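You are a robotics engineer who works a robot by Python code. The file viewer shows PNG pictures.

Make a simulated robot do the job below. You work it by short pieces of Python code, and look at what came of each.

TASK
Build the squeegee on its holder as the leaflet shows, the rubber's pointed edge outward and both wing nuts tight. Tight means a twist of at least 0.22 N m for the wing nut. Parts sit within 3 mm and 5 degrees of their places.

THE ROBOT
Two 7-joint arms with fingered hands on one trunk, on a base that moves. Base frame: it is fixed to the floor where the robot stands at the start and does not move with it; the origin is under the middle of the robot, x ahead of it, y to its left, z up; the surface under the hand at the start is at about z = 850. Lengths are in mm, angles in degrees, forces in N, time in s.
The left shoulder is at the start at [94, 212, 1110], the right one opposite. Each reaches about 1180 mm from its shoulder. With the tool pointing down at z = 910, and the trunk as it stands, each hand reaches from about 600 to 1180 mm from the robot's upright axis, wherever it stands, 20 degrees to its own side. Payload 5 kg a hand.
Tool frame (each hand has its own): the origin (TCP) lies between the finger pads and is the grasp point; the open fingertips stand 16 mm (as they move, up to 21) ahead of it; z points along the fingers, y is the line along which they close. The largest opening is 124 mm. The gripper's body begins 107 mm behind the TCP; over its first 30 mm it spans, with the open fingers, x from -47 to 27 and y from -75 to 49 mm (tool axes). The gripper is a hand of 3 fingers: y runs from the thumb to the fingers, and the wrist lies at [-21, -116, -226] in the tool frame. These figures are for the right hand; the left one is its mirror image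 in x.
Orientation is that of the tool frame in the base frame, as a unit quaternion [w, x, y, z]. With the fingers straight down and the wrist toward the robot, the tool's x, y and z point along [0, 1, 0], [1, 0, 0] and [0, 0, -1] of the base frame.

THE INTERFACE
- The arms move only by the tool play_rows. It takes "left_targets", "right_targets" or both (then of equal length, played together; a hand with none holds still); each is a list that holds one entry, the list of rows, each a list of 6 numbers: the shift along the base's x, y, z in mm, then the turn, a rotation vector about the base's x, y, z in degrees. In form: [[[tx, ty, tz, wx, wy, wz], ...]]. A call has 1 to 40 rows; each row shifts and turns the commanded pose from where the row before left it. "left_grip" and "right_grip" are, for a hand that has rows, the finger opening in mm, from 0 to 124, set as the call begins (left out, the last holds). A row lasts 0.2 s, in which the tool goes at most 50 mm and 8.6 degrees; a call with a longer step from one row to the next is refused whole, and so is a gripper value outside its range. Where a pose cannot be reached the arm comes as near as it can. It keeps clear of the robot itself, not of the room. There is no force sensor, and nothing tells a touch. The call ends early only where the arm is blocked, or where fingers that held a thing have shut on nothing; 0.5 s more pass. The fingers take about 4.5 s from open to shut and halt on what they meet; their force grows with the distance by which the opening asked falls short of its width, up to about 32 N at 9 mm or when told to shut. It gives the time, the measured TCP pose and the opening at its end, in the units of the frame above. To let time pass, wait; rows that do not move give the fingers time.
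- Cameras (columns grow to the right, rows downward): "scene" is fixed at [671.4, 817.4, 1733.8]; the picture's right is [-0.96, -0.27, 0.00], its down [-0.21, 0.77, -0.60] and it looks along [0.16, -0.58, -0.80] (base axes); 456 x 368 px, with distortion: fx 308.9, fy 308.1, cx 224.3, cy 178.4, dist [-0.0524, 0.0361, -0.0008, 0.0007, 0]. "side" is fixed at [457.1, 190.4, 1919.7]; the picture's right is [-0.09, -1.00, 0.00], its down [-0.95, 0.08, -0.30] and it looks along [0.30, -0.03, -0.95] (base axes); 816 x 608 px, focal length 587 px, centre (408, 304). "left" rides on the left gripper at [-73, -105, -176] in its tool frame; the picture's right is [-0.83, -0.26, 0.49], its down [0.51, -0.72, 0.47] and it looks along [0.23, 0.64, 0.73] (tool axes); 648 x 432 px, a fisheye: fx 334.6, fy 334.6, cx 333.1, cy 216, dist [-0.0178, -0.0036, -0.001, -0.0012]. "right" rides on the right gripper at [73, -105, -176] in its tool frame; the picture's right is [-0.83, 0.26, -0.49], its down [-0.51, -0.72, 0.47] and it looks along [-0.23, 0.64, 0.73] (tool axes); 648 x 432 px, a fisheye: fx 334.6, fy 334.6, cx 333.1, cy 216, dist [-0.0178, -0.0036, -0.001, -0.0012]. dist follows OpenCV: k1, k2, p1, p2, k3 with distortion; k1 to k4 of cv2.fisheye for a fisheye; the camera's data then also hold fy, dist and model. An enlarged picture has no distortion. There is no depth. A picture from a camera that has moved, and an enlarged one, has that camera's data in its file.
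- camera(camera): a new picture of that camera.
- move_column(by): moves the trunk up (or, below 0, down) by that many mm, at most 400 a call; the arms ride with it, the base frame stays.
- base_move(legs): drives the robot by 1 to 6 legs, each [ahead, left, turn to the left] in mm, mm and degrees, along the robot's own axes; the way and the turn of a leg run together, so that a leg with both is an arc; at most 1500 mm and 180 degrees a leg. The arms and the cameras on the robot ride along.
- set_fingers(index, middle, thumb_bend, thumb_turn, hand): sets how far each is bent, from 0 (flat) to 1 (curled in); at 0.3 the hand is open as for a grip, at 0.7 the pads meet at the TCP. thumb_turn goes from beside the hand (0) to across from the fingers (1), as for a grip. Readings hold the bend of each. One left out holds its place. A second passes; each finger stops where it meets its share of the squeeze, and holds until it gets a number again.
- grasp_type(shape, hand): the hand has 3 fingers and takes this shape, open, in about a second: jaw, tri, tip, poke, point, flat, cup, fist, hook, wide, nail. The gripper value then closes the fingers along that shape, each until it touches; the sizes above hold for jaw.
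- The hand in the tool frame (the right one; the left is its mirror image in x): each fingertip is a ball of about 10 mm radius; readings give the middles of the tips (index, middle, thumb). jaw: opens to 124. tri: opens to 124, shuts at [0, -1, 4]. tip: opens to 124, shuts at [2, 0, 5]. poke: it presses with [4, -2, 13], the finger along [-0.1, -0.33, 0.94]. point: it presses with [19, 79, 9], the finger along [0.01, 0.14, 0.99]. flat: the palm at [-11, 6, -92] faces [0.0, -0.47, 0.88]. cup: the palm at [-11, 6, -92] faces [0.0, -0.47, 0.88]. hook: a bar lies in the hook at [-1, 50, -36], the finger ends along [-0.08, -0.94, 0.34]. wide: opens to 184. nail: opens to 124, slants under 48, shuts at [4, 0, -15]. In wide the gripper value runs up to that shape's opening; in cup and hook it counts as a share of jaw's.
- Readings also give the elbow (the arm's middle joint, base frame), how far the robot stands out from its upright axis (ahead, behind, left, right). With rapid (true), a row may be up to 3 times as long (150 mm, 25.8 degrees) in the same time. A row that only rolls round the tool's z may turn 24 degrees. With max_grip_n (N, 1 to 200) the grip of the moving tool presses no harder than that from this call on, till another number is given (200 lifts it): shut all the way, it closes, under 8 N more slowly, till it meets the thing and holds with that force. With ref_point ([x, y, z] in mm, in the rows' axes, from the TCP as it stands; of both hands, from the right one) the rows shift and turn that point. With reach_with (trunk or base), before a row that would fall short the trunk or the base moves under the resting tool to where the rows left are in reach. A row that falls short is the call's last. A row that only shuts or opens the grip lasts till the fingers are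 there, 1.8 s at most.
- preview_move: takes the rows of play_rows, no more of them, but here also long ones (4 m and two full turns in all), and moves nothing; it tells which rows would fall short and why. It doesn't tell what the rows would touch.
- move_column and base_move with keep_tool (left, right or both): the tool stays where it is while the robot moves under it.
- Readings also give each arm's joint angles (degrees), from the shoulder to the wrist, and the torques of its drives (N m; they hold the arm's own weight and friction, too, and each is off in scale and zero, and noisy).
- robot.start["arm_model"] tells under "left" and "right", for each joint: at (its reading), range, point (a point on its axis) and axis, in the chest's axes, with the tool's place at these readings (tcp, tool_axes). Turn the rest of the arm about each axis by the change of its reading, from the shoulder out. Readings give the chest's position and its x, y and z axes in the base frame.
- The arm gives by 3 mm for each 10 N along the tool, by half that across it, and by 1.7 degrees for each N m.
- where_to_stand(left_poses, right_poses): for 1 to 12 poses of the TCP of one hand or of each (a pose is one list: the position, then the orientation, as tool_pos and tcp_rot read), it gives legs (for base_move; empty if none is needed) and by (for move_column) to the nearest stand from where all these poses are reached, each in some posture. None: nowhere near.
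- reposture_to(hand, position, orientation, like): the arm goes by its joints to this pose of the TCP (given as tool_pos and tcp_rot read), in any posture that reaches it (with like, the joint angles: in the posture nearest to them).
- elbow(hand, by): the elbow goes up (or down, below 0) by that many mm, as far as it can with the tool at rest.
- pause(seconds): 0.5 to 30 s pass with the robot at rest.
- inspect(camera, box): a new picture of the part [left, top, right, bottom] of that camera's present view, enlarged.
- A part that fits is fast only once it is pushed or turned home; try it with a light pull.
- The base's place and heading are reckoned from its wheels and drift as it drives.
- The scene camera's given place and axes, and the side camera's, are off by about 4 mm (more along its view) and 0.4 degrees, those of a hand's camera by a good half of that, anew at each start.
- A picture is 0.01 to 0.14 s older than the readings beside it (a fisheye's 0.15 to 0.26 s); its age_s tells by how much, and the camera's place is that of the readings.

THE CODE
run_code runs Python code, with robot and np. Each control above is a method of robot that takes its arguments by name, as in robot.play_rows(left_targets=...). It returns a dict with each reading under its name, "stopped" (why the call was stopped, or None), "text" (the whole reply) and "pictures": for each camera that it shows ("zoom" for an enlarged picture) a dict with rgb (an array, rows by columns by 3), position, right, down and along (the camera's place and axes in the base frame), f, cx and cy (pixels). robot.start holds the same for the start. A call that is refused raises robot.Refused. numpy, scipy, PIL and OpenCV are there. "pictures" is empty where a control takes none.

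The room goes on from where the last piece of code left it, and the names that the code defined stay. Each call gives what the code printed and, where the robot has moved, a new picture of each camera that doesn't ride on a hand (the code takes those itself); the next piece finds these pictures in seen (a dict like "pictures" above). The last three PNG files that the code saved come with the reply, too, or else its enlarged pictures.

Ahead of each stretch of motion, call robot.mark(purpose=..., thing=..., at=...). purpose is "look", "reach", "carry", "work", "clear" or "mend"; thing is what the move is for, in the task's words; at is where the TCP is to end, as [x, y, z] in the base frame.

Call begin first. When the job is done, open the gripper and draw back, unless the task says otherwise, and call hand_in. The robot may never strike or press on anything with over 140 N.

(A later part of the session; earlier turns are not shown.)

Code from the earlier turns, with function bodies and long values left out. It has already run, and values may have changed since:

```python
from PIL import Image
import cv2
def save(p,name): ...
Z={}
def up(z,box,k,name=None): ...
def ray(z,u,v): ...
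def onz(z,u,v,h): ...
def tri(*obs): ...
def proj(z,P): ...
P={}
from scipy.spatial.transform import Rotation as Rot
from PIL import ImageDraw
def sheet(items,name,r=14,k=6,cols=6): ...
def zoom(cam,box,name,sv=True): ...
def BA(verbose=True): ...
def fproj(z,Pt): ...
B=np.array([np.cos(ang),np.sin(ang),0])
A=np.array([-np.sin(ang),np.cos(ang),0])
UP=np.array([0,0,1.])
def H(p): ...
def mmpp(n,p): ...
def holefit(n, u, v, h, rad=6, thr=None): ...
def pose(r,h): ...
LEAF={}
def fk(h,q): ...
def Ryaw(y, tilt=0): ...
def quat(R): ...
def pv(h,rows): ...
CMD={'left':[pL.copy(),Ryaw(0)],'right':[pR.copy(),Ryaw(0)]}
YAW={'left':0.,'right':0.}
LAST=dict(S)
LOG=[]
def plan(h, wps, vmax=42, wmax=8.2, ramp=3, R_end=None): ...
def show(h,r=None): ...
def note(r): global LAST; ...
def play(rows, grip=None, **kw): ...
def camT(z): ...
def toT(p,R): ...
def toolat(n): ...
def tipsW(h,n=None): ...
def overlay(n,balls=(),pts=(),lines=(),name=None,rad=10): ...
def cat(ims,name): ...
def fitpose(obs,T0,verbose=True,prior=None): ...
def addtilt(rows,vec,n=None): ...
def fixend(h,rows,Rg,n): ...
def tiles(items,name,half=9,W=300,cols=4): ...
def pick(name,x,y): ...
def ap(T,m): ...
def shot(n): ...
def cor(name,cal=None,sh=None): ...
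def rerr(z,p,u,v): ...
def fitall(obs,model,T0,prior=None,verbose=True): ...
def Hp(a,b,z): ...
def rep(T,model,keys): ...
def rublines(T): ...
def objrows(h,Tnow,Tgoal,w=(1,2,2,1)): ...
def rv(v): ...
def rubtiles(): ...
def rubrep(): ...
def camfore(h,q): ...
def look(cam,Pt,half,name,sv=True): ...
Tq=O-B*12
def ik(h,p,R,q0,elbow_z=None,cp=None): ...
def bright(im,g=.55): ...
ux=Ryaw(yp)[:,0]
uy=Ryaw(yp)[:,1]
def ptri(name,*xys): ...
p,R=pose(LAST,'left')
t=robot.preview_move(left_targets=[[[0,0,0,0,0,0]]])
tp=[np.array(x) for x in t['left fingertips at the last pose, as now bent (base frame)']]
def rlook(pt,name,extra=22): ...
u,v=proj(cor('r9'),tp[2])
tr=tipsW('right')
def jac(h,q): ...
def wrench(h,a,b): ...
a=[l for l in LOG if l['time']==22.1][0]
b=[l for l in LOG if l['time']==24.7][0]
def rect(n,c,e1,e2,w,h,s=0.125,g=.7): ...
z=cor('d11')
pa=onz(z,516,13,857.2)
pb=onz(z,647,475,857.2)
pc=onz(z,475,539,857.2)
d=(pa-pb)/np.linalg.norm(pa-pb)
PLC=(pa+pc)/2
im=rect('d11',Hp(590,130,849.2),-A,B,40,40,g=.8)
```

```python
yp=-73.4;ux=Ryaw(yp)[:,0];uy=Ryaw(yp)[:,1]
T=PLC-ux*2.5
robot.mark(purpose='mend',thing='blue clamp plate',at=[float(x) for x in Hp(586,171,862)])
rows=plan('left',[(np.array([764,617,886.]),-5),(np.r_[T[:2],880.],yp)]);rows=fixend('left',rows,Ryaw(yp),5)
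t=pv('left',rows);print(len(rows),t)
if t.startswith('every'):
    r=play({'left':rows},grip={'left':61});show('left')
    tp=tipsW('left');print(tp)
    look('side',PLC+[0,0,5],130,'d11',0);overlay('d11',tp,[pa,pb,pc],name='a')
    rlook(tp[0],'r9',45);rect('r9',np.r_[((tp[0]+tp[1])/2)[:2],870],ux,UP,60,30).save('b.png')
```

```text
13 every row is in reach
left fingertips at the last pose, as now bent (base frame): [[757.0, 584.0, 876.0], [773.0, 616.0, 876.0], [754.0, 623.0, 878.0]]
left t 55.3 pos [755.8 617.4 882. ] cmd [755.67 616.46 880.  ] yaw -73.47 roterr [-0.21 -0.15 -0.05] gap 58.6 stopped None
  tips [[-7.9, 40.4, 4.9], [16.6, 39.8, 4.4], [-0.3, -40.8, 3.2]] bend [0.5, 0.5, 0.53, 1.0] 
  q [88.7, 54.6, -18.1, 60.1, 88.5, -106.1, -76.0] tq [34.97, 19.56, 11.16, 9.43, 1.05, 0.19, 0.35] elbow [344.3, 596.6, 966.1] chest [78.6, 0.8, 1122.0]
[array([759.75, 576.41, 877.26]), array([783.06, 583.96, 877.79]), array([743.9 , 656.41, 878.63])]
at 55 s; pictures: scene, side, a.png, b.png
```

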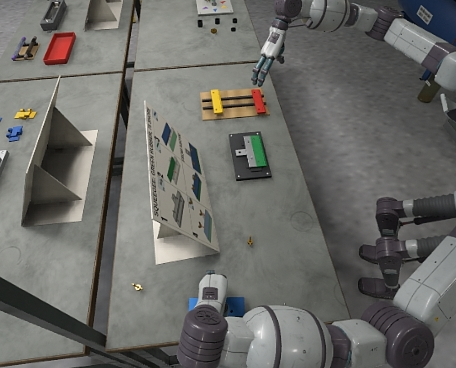

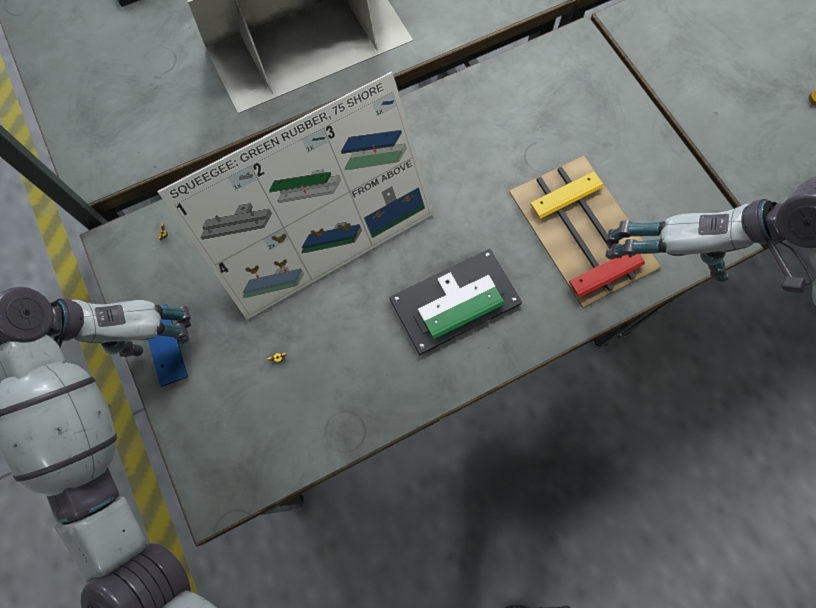

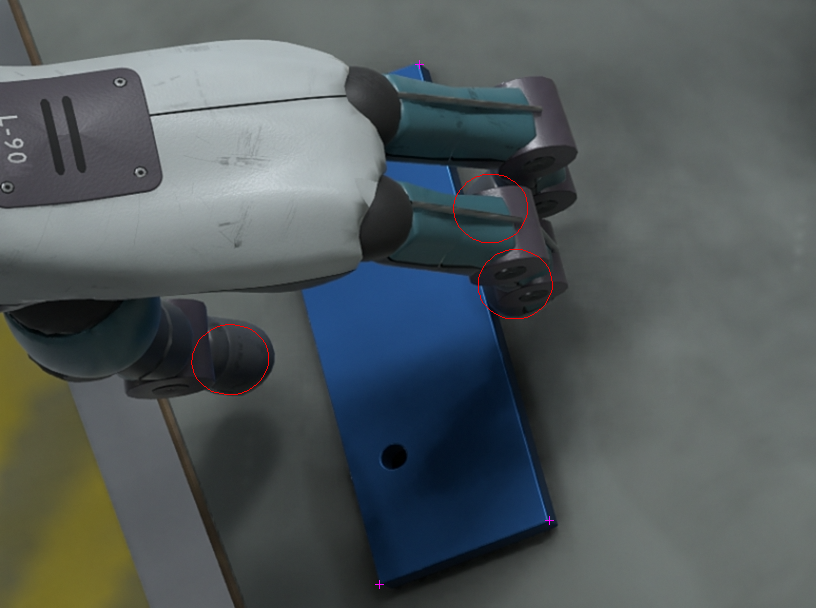

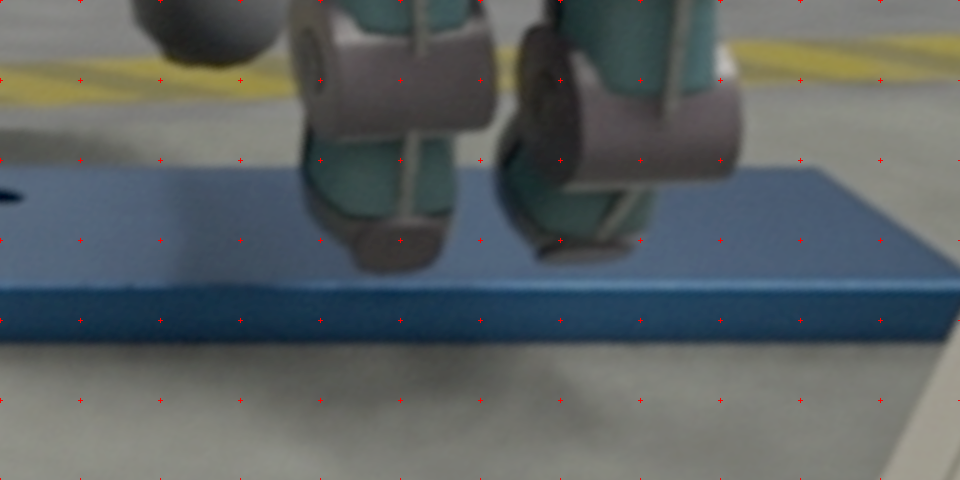

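```python
p0=CMD['left'][0];print(H(p0))
FC=np.array([4,40.,4.7])   # middle between the two fingertips, tool frame
def poserows(h,poses):
    p,R=CMD[h];rows=[]
    for p2,R2 in poses:
        rows.append(list(np.r_[p2-p,Rot.from_matrix(R2@R.T).as_rotvec(degrees=True)]));p,R=p2,R2
    return rows
f0=H(p0+CMD['left'][1]@FC);print(f0)
def fpose(a,b,z,yaw,tilt):
    R=Ryaw(yaw,-tilt);return Hp(a,b,z)-R@FC,R
zf=866.3-4.7
poses=[fpose(f0[0],f0[1],z,-73.4,0) for z in(872.5,867.5,863.2)]
As=f0[0]+np.array([2,6,11,17,24,31,38,45,51,56,60,63,65])*(549.7-f0[0])/65
for a in As:
    s=np.clip((a-f0[0]-7)/40,0,1)
    poses.append(fpose(a,f0[1]+s*(176.5-f0[1]),zf,-73.4+5.6*s,9*np.clip((a-530)/19.7,0,1)))
rows=poserows('left',poses)
for p_,R_ in poses[-6:]: print(H(p_+R_@[0,-41,4.5]))
t=pv('left',rows);print(t)
if t.startswith('every') and H(poses[-1][0]+poses[-1][1]@[0,-41,4.5])[2]<zf:
    r=play({'left':rows});show('left');before=LAST
    tp=tipsW('left');print([H(x) for x in tp])
    look('side',Hp(580,173,857),130,'d11',0);overlay('d11',tp,name='a')
    rlook(tp[0],'r9',45);rect('r9',np.r_[((tp[0]+tp[1])/2)[:2],860],B,UP,70,30).save('b.png')
```

```text
[524.76 170.6  880.  ]
[484.56 170.7  875.3 ]
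[610.67 172.56 861.8 ]
[616.59 172.46 858.14]
[621.4  172.46 854.91]
[625.16 172.46 852.33]
[627.92 172.46 850.41]
[629.73 172.46 849.13]
every row is in reach
left fingertips at the last pose, as now bent (base frame): [[741.0, 637.0, 862.0], [763.0, 646.0, 862.0], [718.0, 714.0, 850.0]]
left t 58.8 pos [733.2 678.  861.9] cmd [732.82 677.53 859.98] yaw -67.87 roterr [-0.23 -0.04 -0.1 ] gap 60.9 stopped None
  tips [[-8.2, 40.8, 4.9], [16.6, 39.8, 4.4], [-0.2, -42.2, 2.9]] bend [0.5, 0.5, 0.5, 1.0] 
  q [85.4, 56.7, -12.1, 51.3, 93.3, -104.6, -81.2] tq [31.66, 23.4, 9.96, 10.62, 0.9, 0.16, 0.32] elbow [322.6, 609.1, 966.2] chest [78.7, 0.7, 1122.0]
[array([549.18, 164.76, 863.61]), array([550.22, 189.56, 863.92]), array([631.42, 172.85, 852.27])]
at 59 s; pictures: scene, side, a.png, b.png
```

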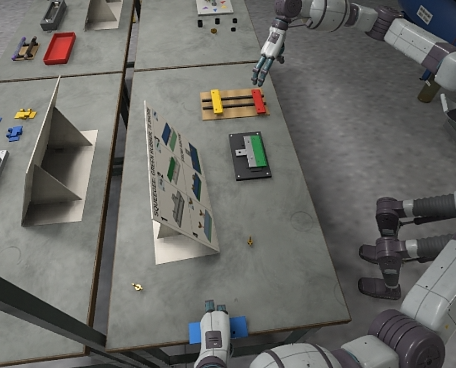

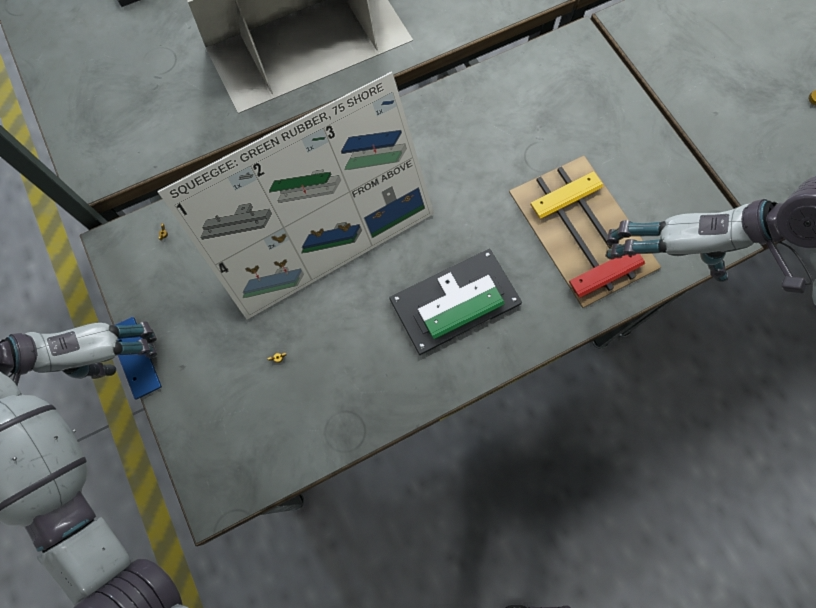

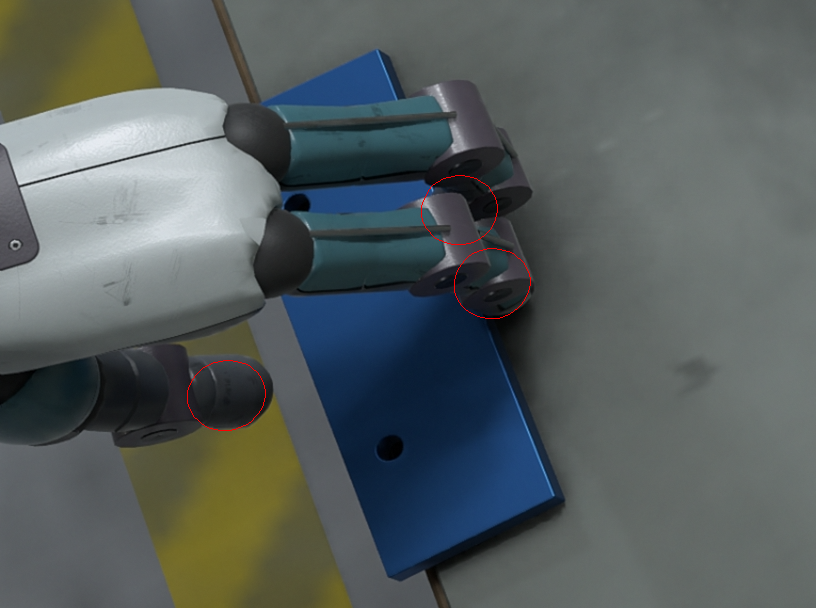

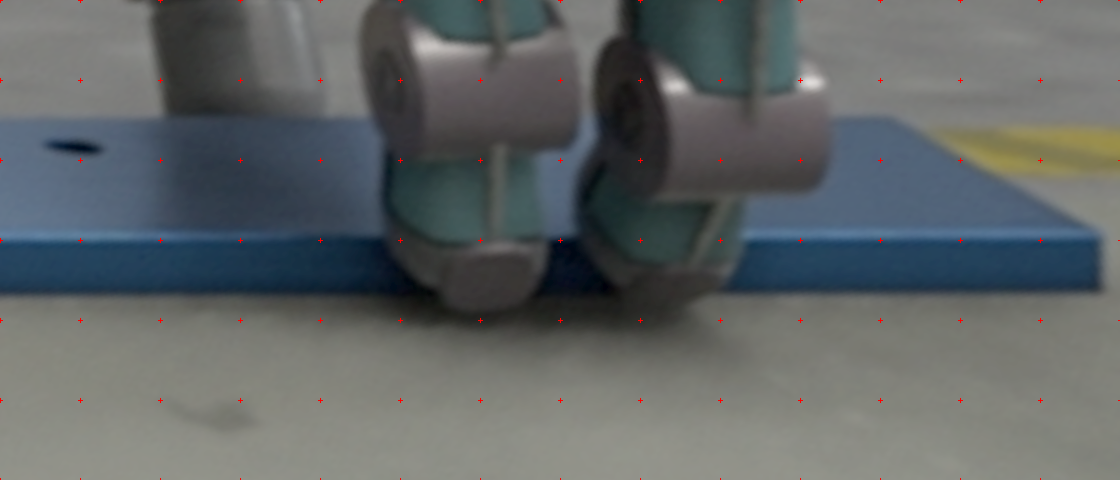

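```python
z=cor('d11');pa=onz(z,378,49,857.2);pb=onz(z,556,497,857.2);pc=onz(z,389,575,857.2);PLC=(pa+pc)/2;d=pa-pb;print(H(pa),H(pb),H(pc),H(PLC),np.degrees(np.arctan2(d[1],d[0])))
bc=H(PLC)[1]+1.0
poses=[fpose(549.7-5*s,176.5+(bc-176.5)*s,zf-2.8*min(1,1.5*s),-67.8,9-2*s) for s in(.4,.8,1)]
r=play({'left':poserows('left',poses)+[[0]*6]*3},grip={'left':35},max_grip_n=14);show('left')
tp=tipsW('left');print([H(x) for x in tp],wrench('left',before,LAST))
look('side',Hp(580,173,857),130,'d11',0);overlay('d11',tp,[pa,pb,pc],name='a')
rlook(tp[0],'r9',45);rect('r9',np.r_[((tp[0]+tp[1])/2)[:2],860],B,UP,70,30).save('b.png')
```

```text
[557.23 249.75 857.2 ] [555.85 100.18 857.2 ] [605.23 100.62 857.2 ] [581.23 175.19 857.2 ] 22.699142727500835
left t 60.4 pos [735.9 672.  859.6] cmd [734.4  672.81 858.59] yaw -67.87 roterr [-0.17 -0.41  0.01] gap 46.9 stopped None
  tips [[-9.1, 33.8, 5.2], [16.3, 33.7, 5.0], [-0.7, -31.0, 2.8]] bend [0.54, 0.54, 0.56, 1.0] 
  q [85.0, 56.7, -12.6, 53.2, 92.3, -104.0, -80.1] tq [29.28, 23.7, 9.23, 9.63, 0.57, 0.1, 0.26] elbow [325.0, 608.8, 965.7] chest [78.6, 0.4, 1122.0]
[array([549.46, 164.17, 858.69]), array([549.61, 189.57, 859.02]), array([614.05, 172.56, 852.87])] [ 3.94  0.89  3.57 -0.04  0.85 -0.54]
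at 60 s; pictures: scene, side, a.png, b.png
```

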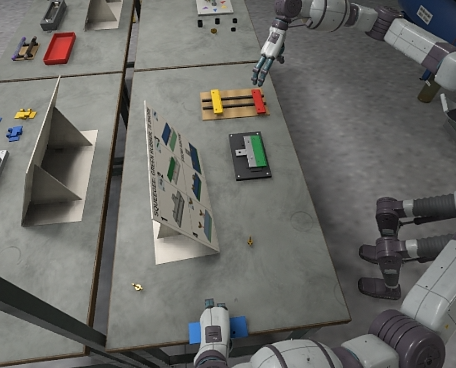

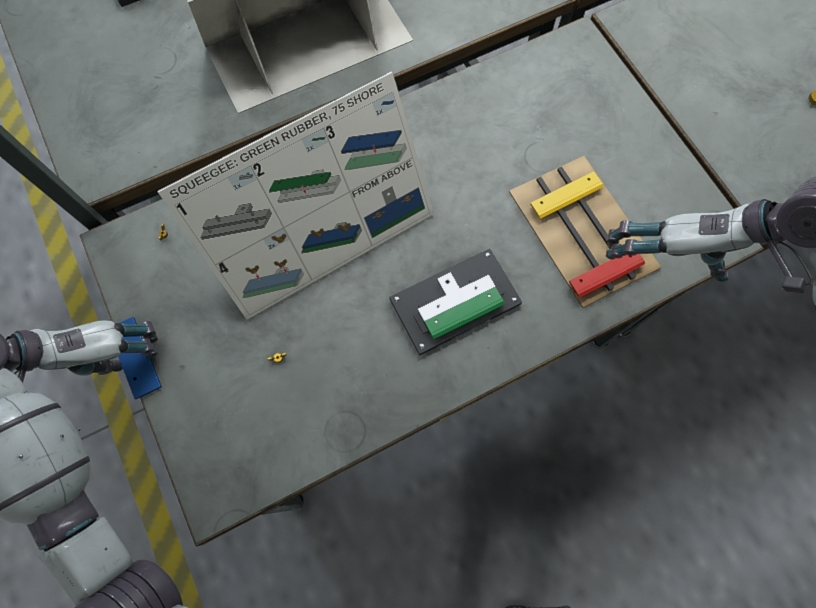

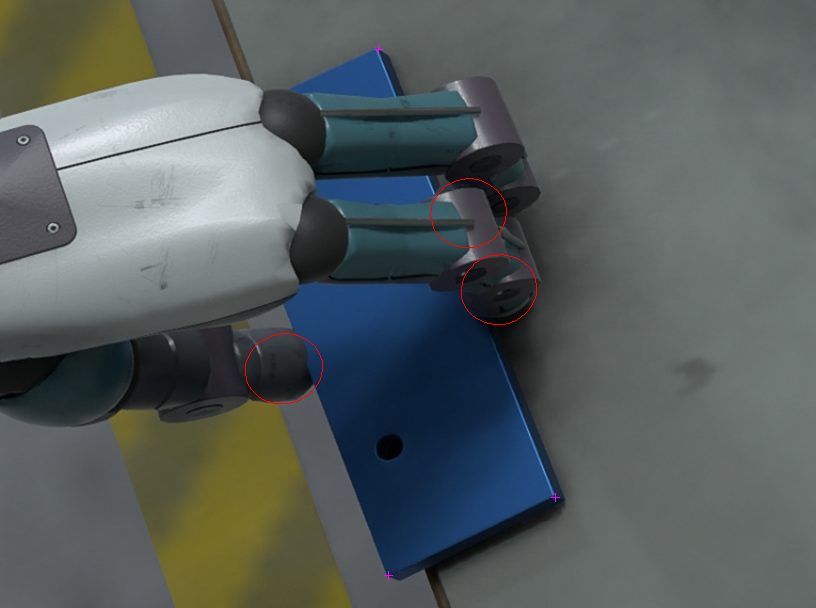

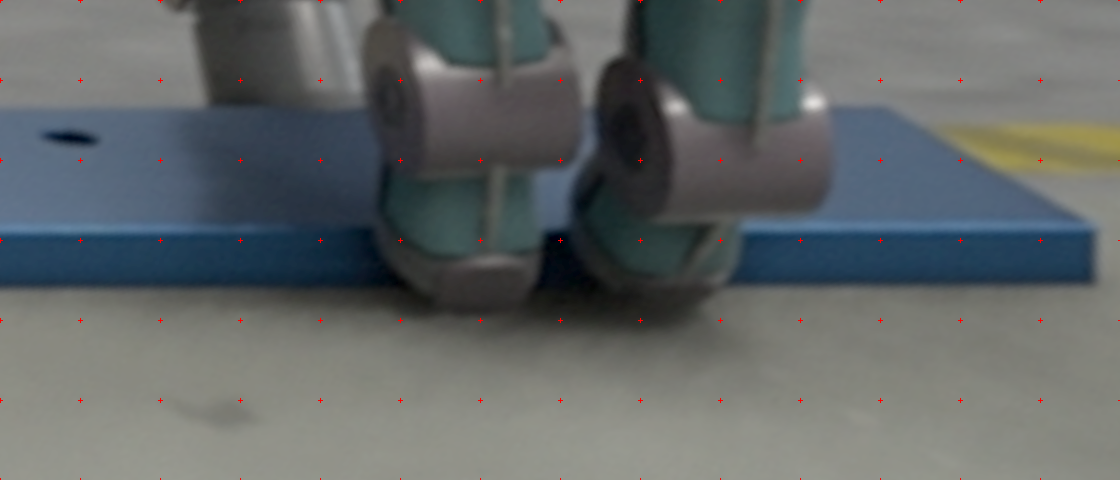

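```python
robot.mark(purpose='carry',thing='blue clamp plate',at=[float(Tq[0]),float(Tq[1]),892.])
r=play({'left':[[*(UP*z-A*a),0,0,0] for z,a in((3,0),(4,0),(5,0),(5,2),(4,6),(2,8),(1,5))]});show('left')
tp=tipsW('left');print([H(x) for x in tp],wrench('left',before,LAST))
sh=UP*23-A*21
look('side',Hp(560,173,880),130,'d11',0);overlay('d11',tp,[pa+sh,pb+sh,pc+sh],name='a')
rlook(tp[0],'r9',45);rect('r9',np.r_[((tp[0]+tp[1])/2)[:2],875],B,UP,100,30).save('b.png')
```

```text
left t 62.0 pos [743.1 653.4 883.5] cmd [742.33 653.36 882.59] yaw -67.87 roterr [ 0.11 -0.01 -0.14] gap 40.8 stopped None
  tips [[-9.0, 29.2, 3.9], [16.8, 32.2, 5.5], [-0.7, -26.9, 3.2]] bend [0.58, 0.55, 0.57, 1.0] 
  q [86.0, 56.8, -13.6, 56.4, 93.0, -103.9, -76.4] tq [33.31, 24.08, 11.87, 10.9, 1.38, 0.44, 0.34] elbow [322.7, 606.3, 966.4] chest [78.9, 0.7, 1122.5]
[array([534.27, 163.84, 883.13]), array([531.05, 189.63, 881.93]), array([590.04, 172.25, 877.09])] [ 0.04 -0.98 -2.59  0.33  0.22 -0.09]
at 62 s; pictures: scene, side, a.png, b.png
```

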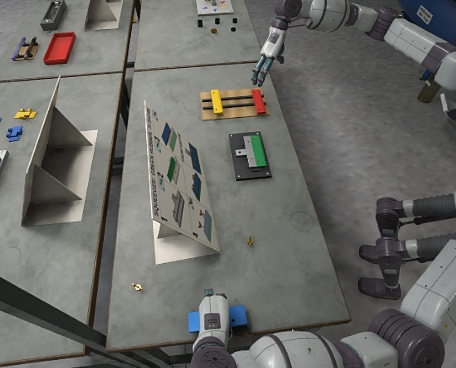

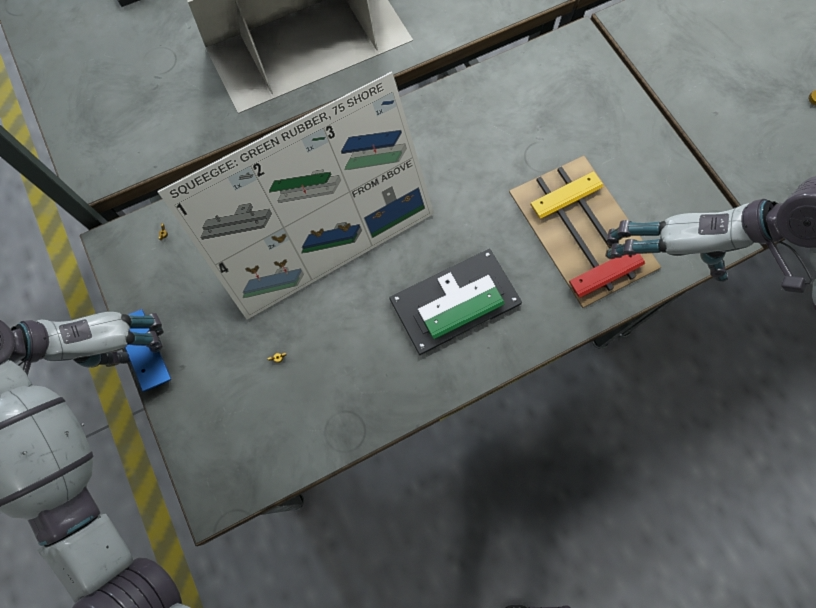

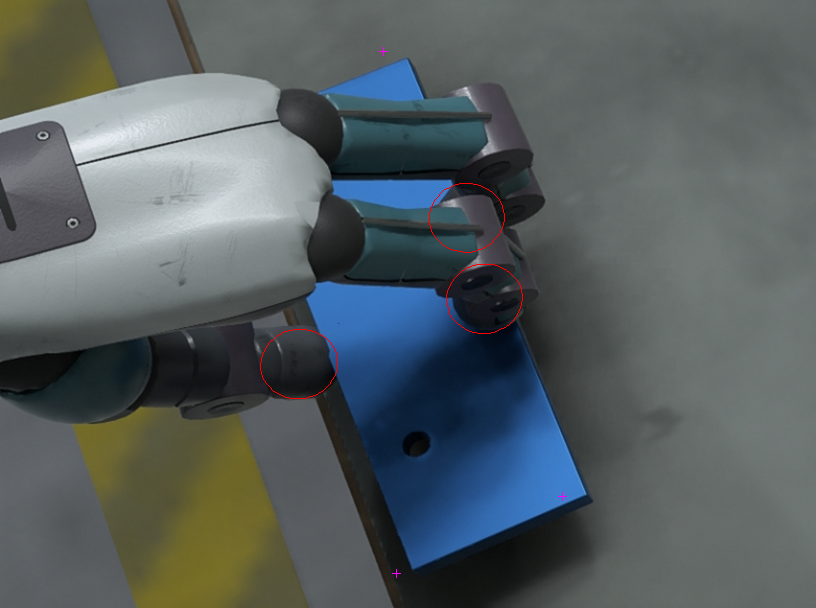

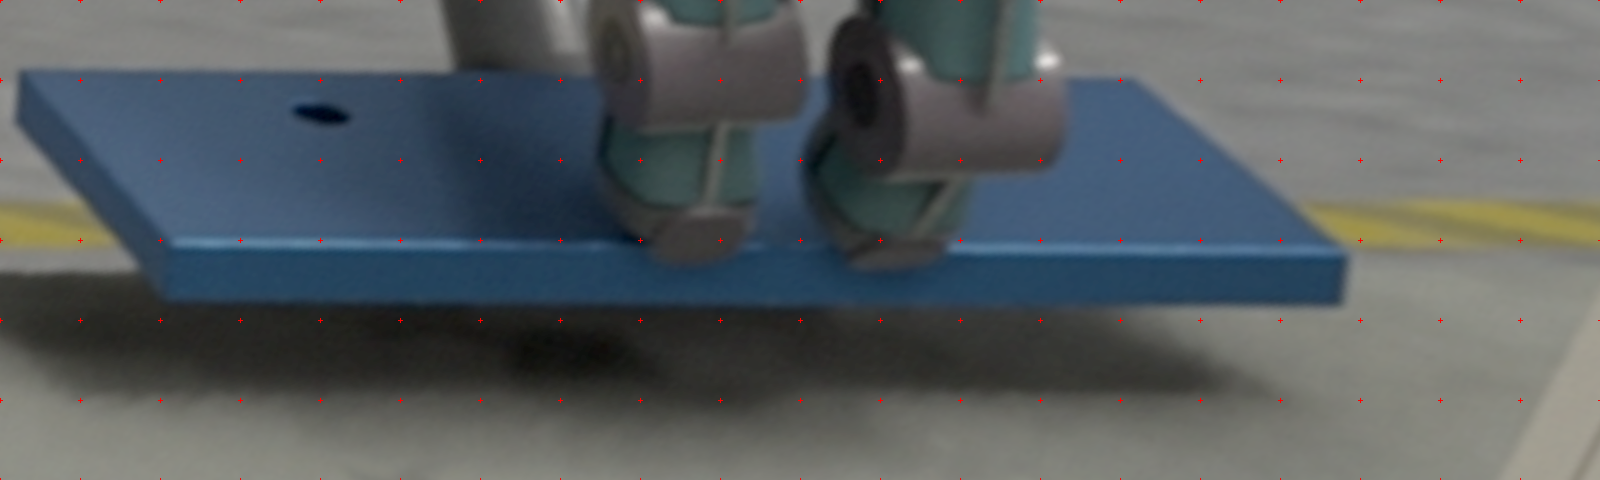

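```python
PM={'fa':(74.5,-24.75,0),'fb':(-74.5,-24.75,0),'bb':(-74.5,24.75,0),'ba':(74.5,24.75,0),'ha':(40,12,0),'hb':(-40,12,0),'fa0':(74.5,-24.75,-7.5),'fb0':(-74.5,-24.75,-7.5),'bb0':(-74.5,24.75,-7.5),'ba0':(74.5,24.75,-7.5)}
c=np.r_[((tp[0]+tp[1])/2)[:2],875]
def unrect(n,c,e1,e2,w,h,u,v,s=.125): return tuple(proj(cor(n),c+(u*s-w)*e1+(h-v*s)*e2))
obs=[(k,'r9')+unrect('r9',c,B,UP,100,30,u,v) for k,u,v in[('fa',1349,250),('fb',172,241),('bb',20,70),('ba',1137,79),('hb',321,114)]]
obs+=[('fa','d11',407,58),('fb','d11',587,493),('bb','d11',412,570),('hb','d11',416,443.5)]
tiles([('n1','right',P['n1']),('jigFL','right',P['jigFL']),('jigFR','right',P['jigFR']),('i','side',tp[0]),('i','scene',tp[0]),('m','scene',tp[1]),('t','side',tp[2])],'m1',half=20)
look('scene',Hp(550,175,880),100,'s11')
z=robot.camera(camera='right')['pictures']['right'];print(fproj(z,P['n1']),fproj(z,tp[0]))
overlay('r9',pts=[P['n1'],P['jigFL'],LEAF['BL']],name='a')
print(robot.preview_move(left_targets=[[[0,0,0,0,0,0]]])['text'],tp)
```

```text
[268.67 -11.73] [291.96 -37.43]
every row is in reach
left fingertips at the last pose, as now bent (base frame): [[746.0, 623.0, 883.0], [770.0, 629.0, 882.0], [732.0, 677.0, 877.0]] [array([745.82, 622.72, 883.13]), array([770.93, 629.47, 881.93]), array([732.57, 677.53, 877.09])]
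at 62 s; pictures: scene, side, m1.png, s11.png, a.png
```

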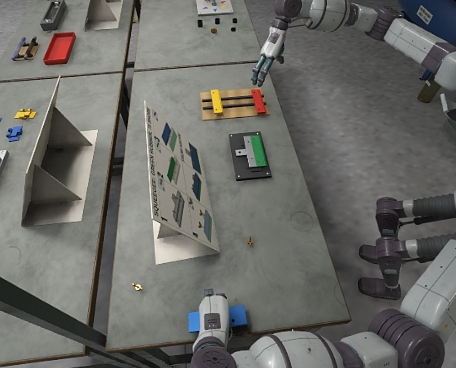

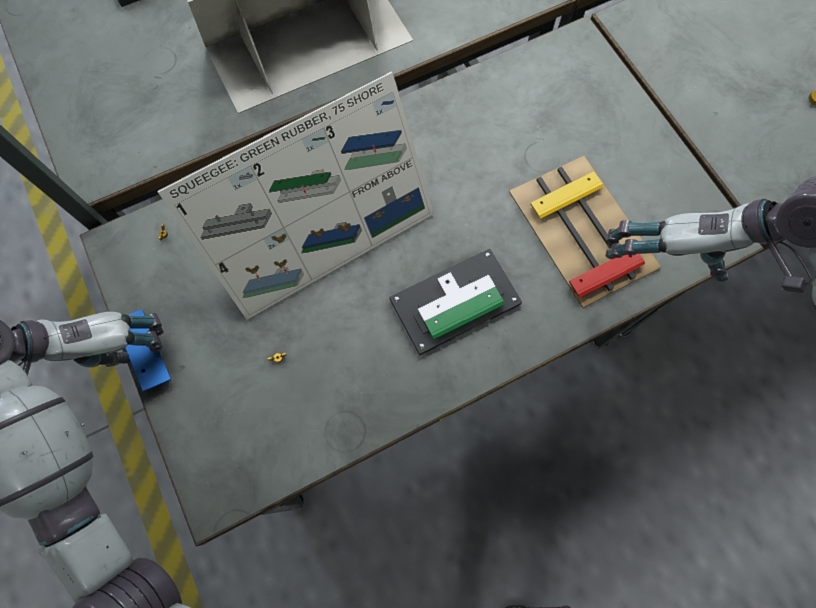

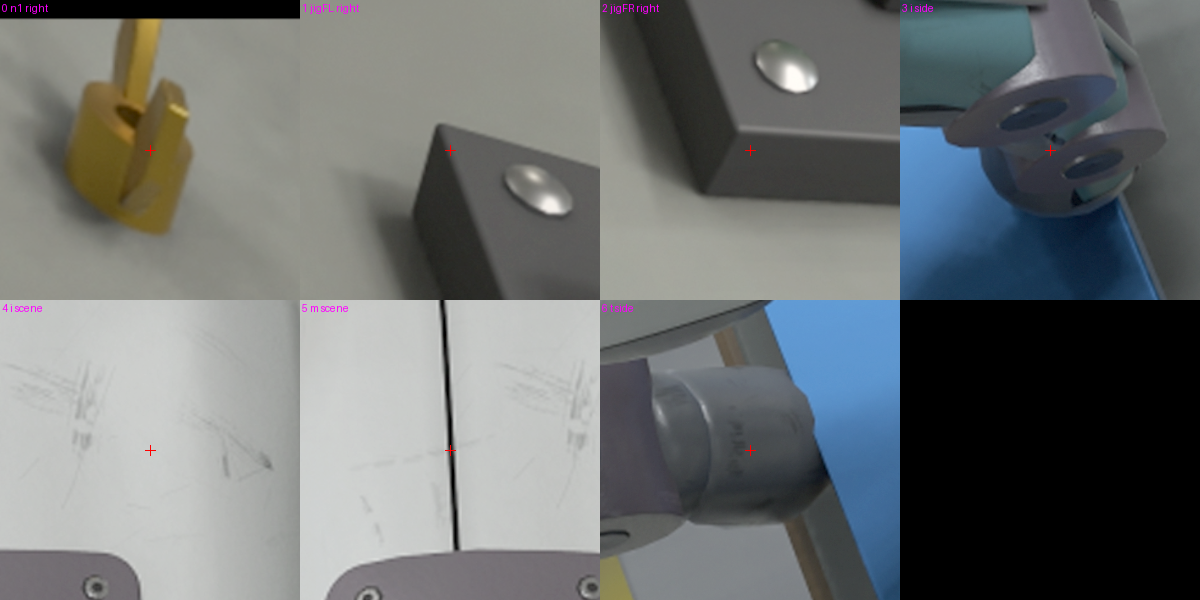

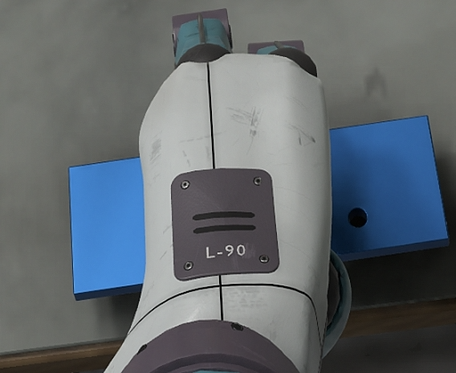

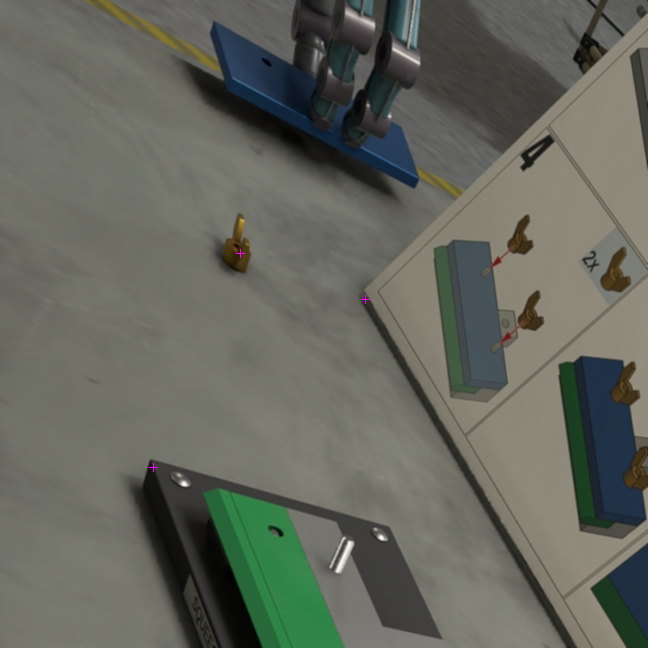

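```python
obs2=obs+[('fa','s11',69,166),('fb','s11',428,115),('bb','s11',449,238),('ba','s11',74,293),('hb','s11',357,217),pick('m1',130,115),pick('m1',439,123),pick('m1',739,130)]
RP=np.stack([B,A,UP],1)
TP=fitall(obs2,PM,toT(Hp(558,175,877),RP),prior=[20,20,20,20,20,20])
rep(TP,PM,['fa','fb','ba','bb']);print(Rot.from_matrix(RP.T@TP[:3,:3]).as_rotvec(degrees=True))
for t_ in tp: print(ap(np.linalg.inv(TP),t_))
ic=tri((cor('r9'),)+unrect('r9',c,B,UP,100,30,678,165),(cor(pick('m1',1058,146)[1]),)+pick('m1',1058,146)[2:]);print(ic)
```

```text
right [ 0.53  2.05  1.22 -0.03  0.13 -0.08]
[('fa', 'right', 0.17), ('fb', 'right', 0.04), ('bb', 'right', 0.29), ('ba', 'right', 0.18), ('hb', 'right', 0.27), ('fa', 'side', 0.14), ('fb', 'side', 0.42), ('bb', 'side', 0.19), ('hb', 'side', 0.28), ('fa', 'scene', 0.1), ('fb', 'scene', 0.62), ('bb', 'scene', 0.53), ('ba', 'scene', 0.23), ('hb', 'scene', 0.14), ('n1', 'right', 0.98), ('jigFL', 'right', 0.29), ('jigFR', 'right', 0.13)] sd [0.07 0.07 0.2  0.21 0.13 0.05]
{'fa': [533.58, 249.18, 870.9], 'fb': [530.83, 100.22, 872.66], 'ba': [582.44, 248.37, 878.75], 'bb': [579.7, 99.41, 880.51]}
[9.12 0.76 1.  ]
[-10.96 -20.73  10.72]
[ 14.79 -24.52  10.42]
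[-1.45 33.22 -3.95]
(array([745.06, 621.07, 884.34]), [0.75, 0.75])
at 62 s; pictures: none, as the robot has not moved
```

```python
pl_,Rl_=CMD['left'];INP=np.linalg.inv(toT(pl_,Rl_))@TP;print(INP[:3,3],H(pl_))
RPG=np.stack([-A,B,UP],1)
Tgoal=toT(Hp(0,0,912),rv(-A*6.5)@RPG)@toT([0,-12,0],np.eye(3));rep(Tgoal,PM,['fa','ba','ha','hb'])
Tt=Tgoal@np.linalg.inv(INP);print(H(Tt[:3,3]))
y0=YAW['left']
wps=[(Hp(520,70,884),y0-35),(Hp(400,-25,888),y0-80),(Hp(260,-25,900),y0-90)]
rows=plan('left',wps,vmax=24,wmax=5.5,ramp=4);t=pv('left',rows+[list(np.r_[Tt[:3,3]-wps[-1][0],0,0,0])]);print(len(rows),t)
```

```text
[2.13 6.44 7.73] [563.97 172.17 882.59]
{'fa': [-74.5, -36.51, 907.84], 'ba': [-74.5, 12.67, 913.44], 'ha': [-40.0, 0.0, 912.0], 'hb': [40.0, 0.0, 912.0]}
[  2.08  -4.24 917.16]
24 every row is in reach
left fingertips at the last pose, as now bent (base frame): [[761.0, 64.0, 917.0], [768.0, 39.0, 917.0], [816.0, 77.0, 912.0]]
at 62 s; pictures: scene, side
```

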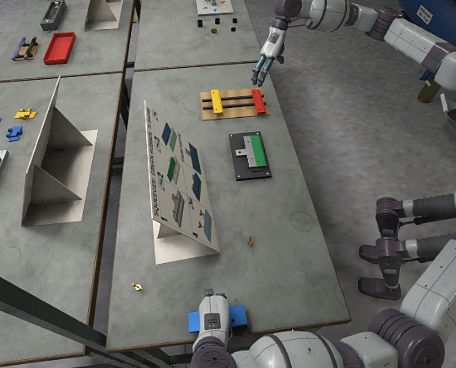

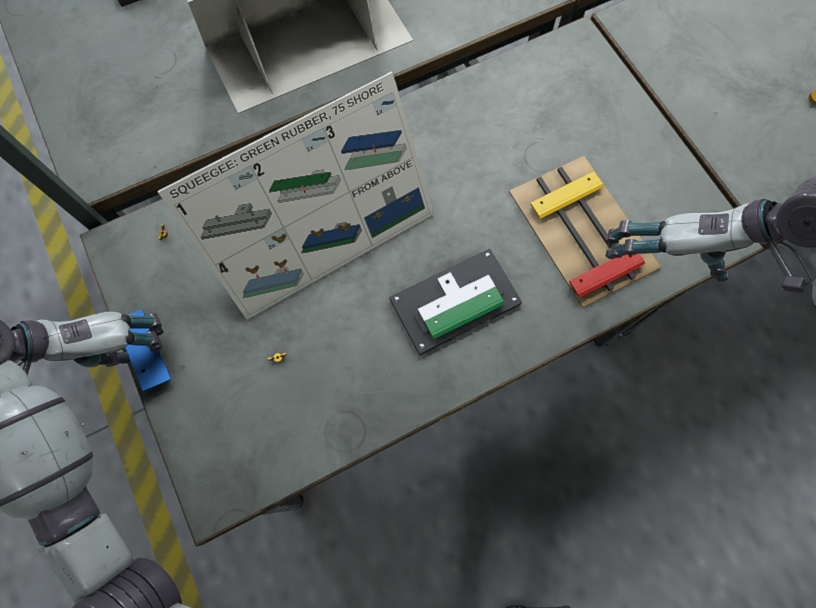

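```python
r=play({'left':rows});show('left')
TP=toT(*CMD['left'])@INP
tp=tipsW('left')
look('side',TP[:3,3],120,'d12');look('right',TP[:3,3],50,'r12');look('scene',TP[:3,3],100,'s12')
```

```text
left t 67.3 pos [674.8 297.5 901.3] cmd [674.45 297.46 900.  ] yaw -157.87 roterr [0.04 0.11 0.1 ] gap 40.8 stopped None
  tips [[-9.0, 29.2, 3.9], [16.8, 32.2, 5.5], [-0.7, -26.9, 3.2]] bend [0.58, 0.55, 0.57, 1.0] 
  q [125.3, 49.7, -90.5, 84.2, 129.2, -112.2, -115.3] tq [40.96, -0.54, 18.21, 0.78, 1.22, -0.54, 0.32] elbow [430.7, 552.0, 1111.3] chest [78.8, 0.7, 1122.3]
at 67 s; pictures: scene, side, d12.png, r12.png, s12.png
```

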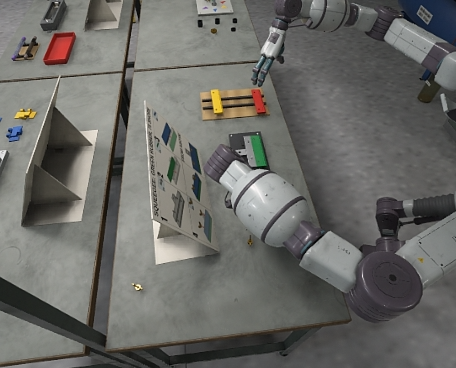

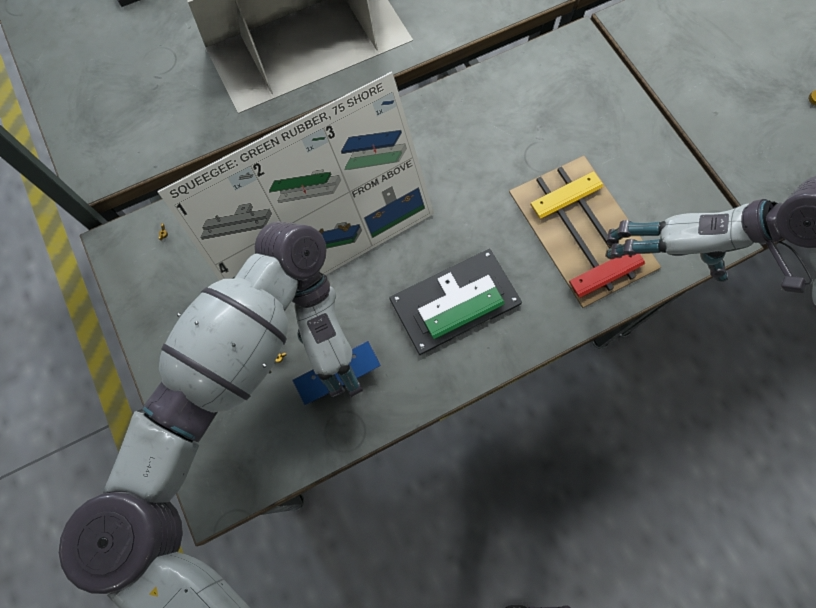

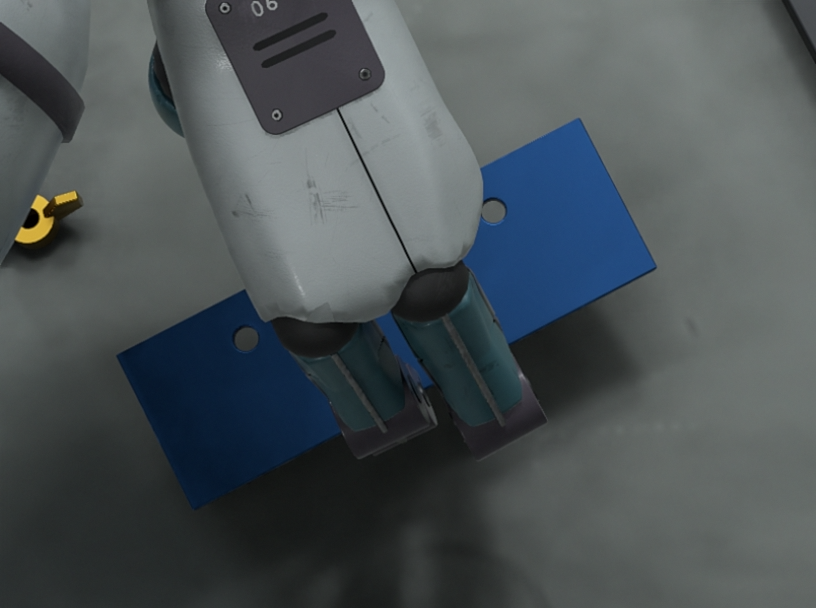

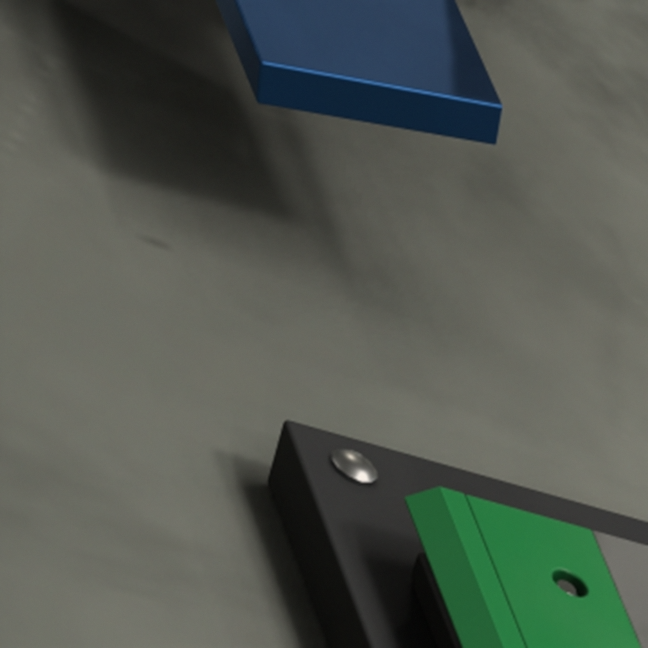

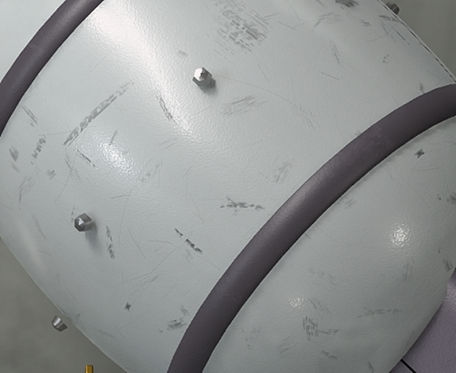

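```python
obs=[('ba','d12',579,118),('fa','d12',656,265),('bb','d12',117,355),('fb','d12',195,508),('ha','d12',493.5,210.5),('hb','d12',245.5,338),('fa','r12',262,62),('ba','r12',502,105),('jigFL','r12',286,420)]
TP=fitall(obs,PM,TP);rep(TP,PM,['fa','fb','ba','bb'])
INP=np.linalg.inv(toT(*CMD['left']))@TP
z=cor('d7');sL=onz(z,224.5,283.5,894.3);sR=onz(z,488.5,156.5,894.3);print(H(sL),H(sR))
Tgoal=toT(Hp(0,0.3,909),rv(-A*6.5)@RPG)@toT([0,-12,0],np.eye(3));Tt=Tgoal@np.linalg.inv(INP);print(H(Tt[:3,3]))
y0=YAW['left']
rows=plan('left',[(Tt[:3,3]+A*170+UP*4-B*8,y0),(Tt[:3,3]+A*40+UP*4,y0),(Tt[:3,3],y0)],vmax=26,ramp=4);rows=fixend('left',rows,Tt[:3,:3],len(rows))
t=pv('left',rows);print(t)
if t.startswith('every'):
    r=play({'left':rows});show('left');TP=Tgoal
    look('side',TP[:3,3],120,'d12');look('right',TP[:3,3],80,'r12');look('scene',TP[:3,3],100,'s12')
```

```text
right [ 0.39  1.21  0.68 -0.15  0.05  0.05]
[('ba', 'side', 0.31), ('fa', 'side', 0.39), ('bb', 'side', 0.17), ('fb', 'side', 0.21), ('ha', 'side', 0.22), ('hb', 'side', 0.19), ('fa', 'right', 0.03), ('ba', 'right', 0.03), ('jigFL', 'right', 0.03)] sd [0.26 0.22 1.33 0.94 0.6  0.25]
{'fa': [184.33, -52.53, 886.89], 'fb': [333.18, -56.69, 891.89], 'ba': [185.43, -3.67, 894.72], 'bb': [334.29, -7.83, 899.72]}
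[ 39.89   0.19 894.3 ] [-40.    -0.44 894.3 ]
[  0.77  -6.13 914.07]
every row is in reach
left fingertips at the last pose, as now bent (base frame): [[760.0, 63.0, 915.0], [766.0, 38.0, 916.0], [815.0, 74.0, 907.0]]
left t 70.5 pos [788.4  64.  914.7] cmd [789.74  64.52 914.07] yaw -159.43 roterr [ 0.09 -0.36  0.01] gap 40.8 stopped None
  tips [[-9.0, 29.2, 3.9], [16.8, 32.2, 5.5], [-0.7, -26.9, 3.2]] bend [0.58, 0.55, 0.57, 1.0] 
  q [125.5, 19.1, -89.7, 55.3, 131.9, -112.5, -115.1] tq [50.53, -0.81, 15.25, -0.05, 1.16, -0.66, 0.34] elbow [559.4, 333.4, 1112.8] chest [79.1, 0.8, 1121.7]
at 70 s; pictures: scene, side, d12.png, r12.png, s12.png
```

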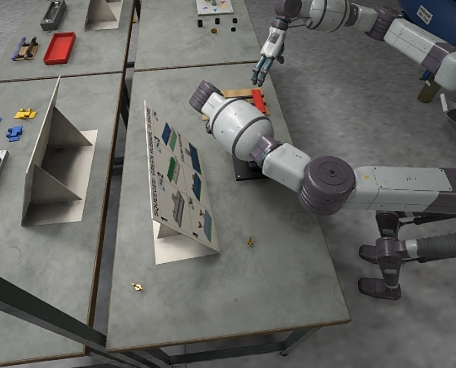

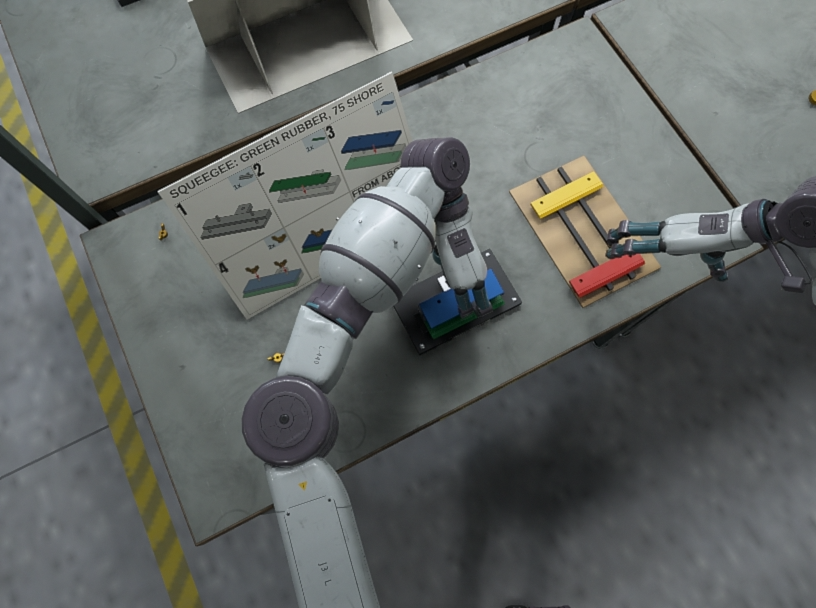

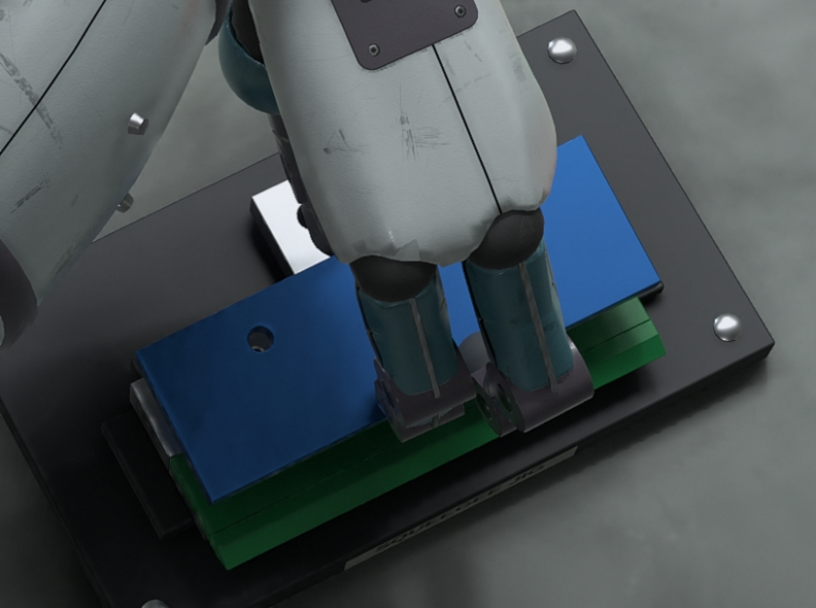

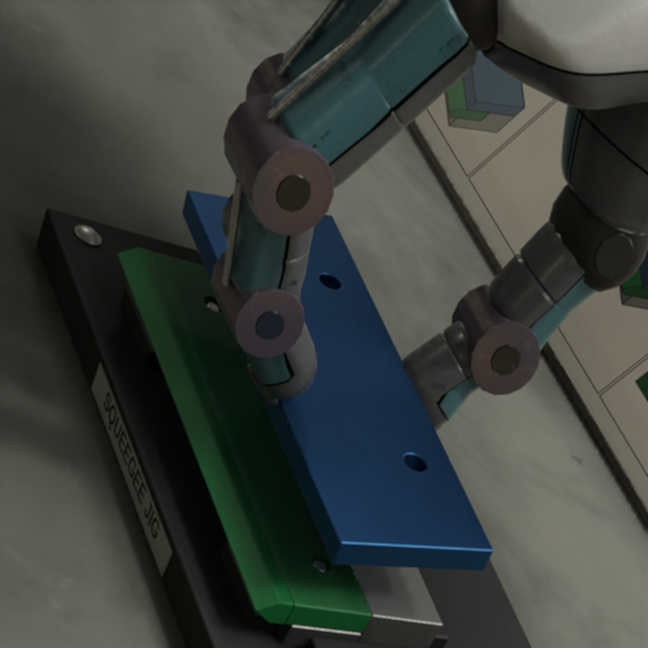

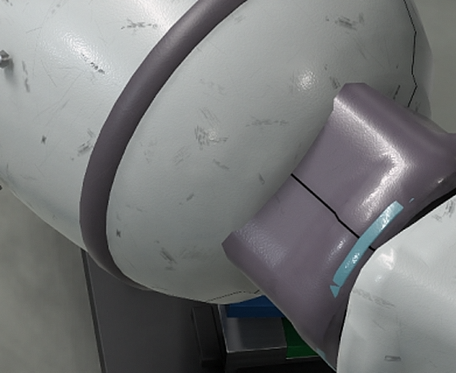

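```python
def pltiles():
    it=[(k,c,ap(TP,PM[k])) for k,c in [('fa','side'),('ba','side'),('fb','side'),('bb','side'),('hb','side'),('fa','right'),('ba','right'),('fb','right'),('ha','right'),('hb','right')]]
    it+=[(k,c,P[k]) for k,c in [('jigFR','right'),('jigFL','right'),('backR','right'),('jigBR','right'),('backL','side'),('jigBR','side')]]
    tiles(it,'m1')
z=cor('d7');P['backR']=onz(z,571,83,878.6);P['backL']=onz(z,85,317.5,878.6);print(H(P['backR']),H(P['backL']))
pltiles()
```

```text
[-74.89  12.02 878.6 ] [ 74.69  12.85 878.6 ]
at 70 s; pictures: m1.png
```

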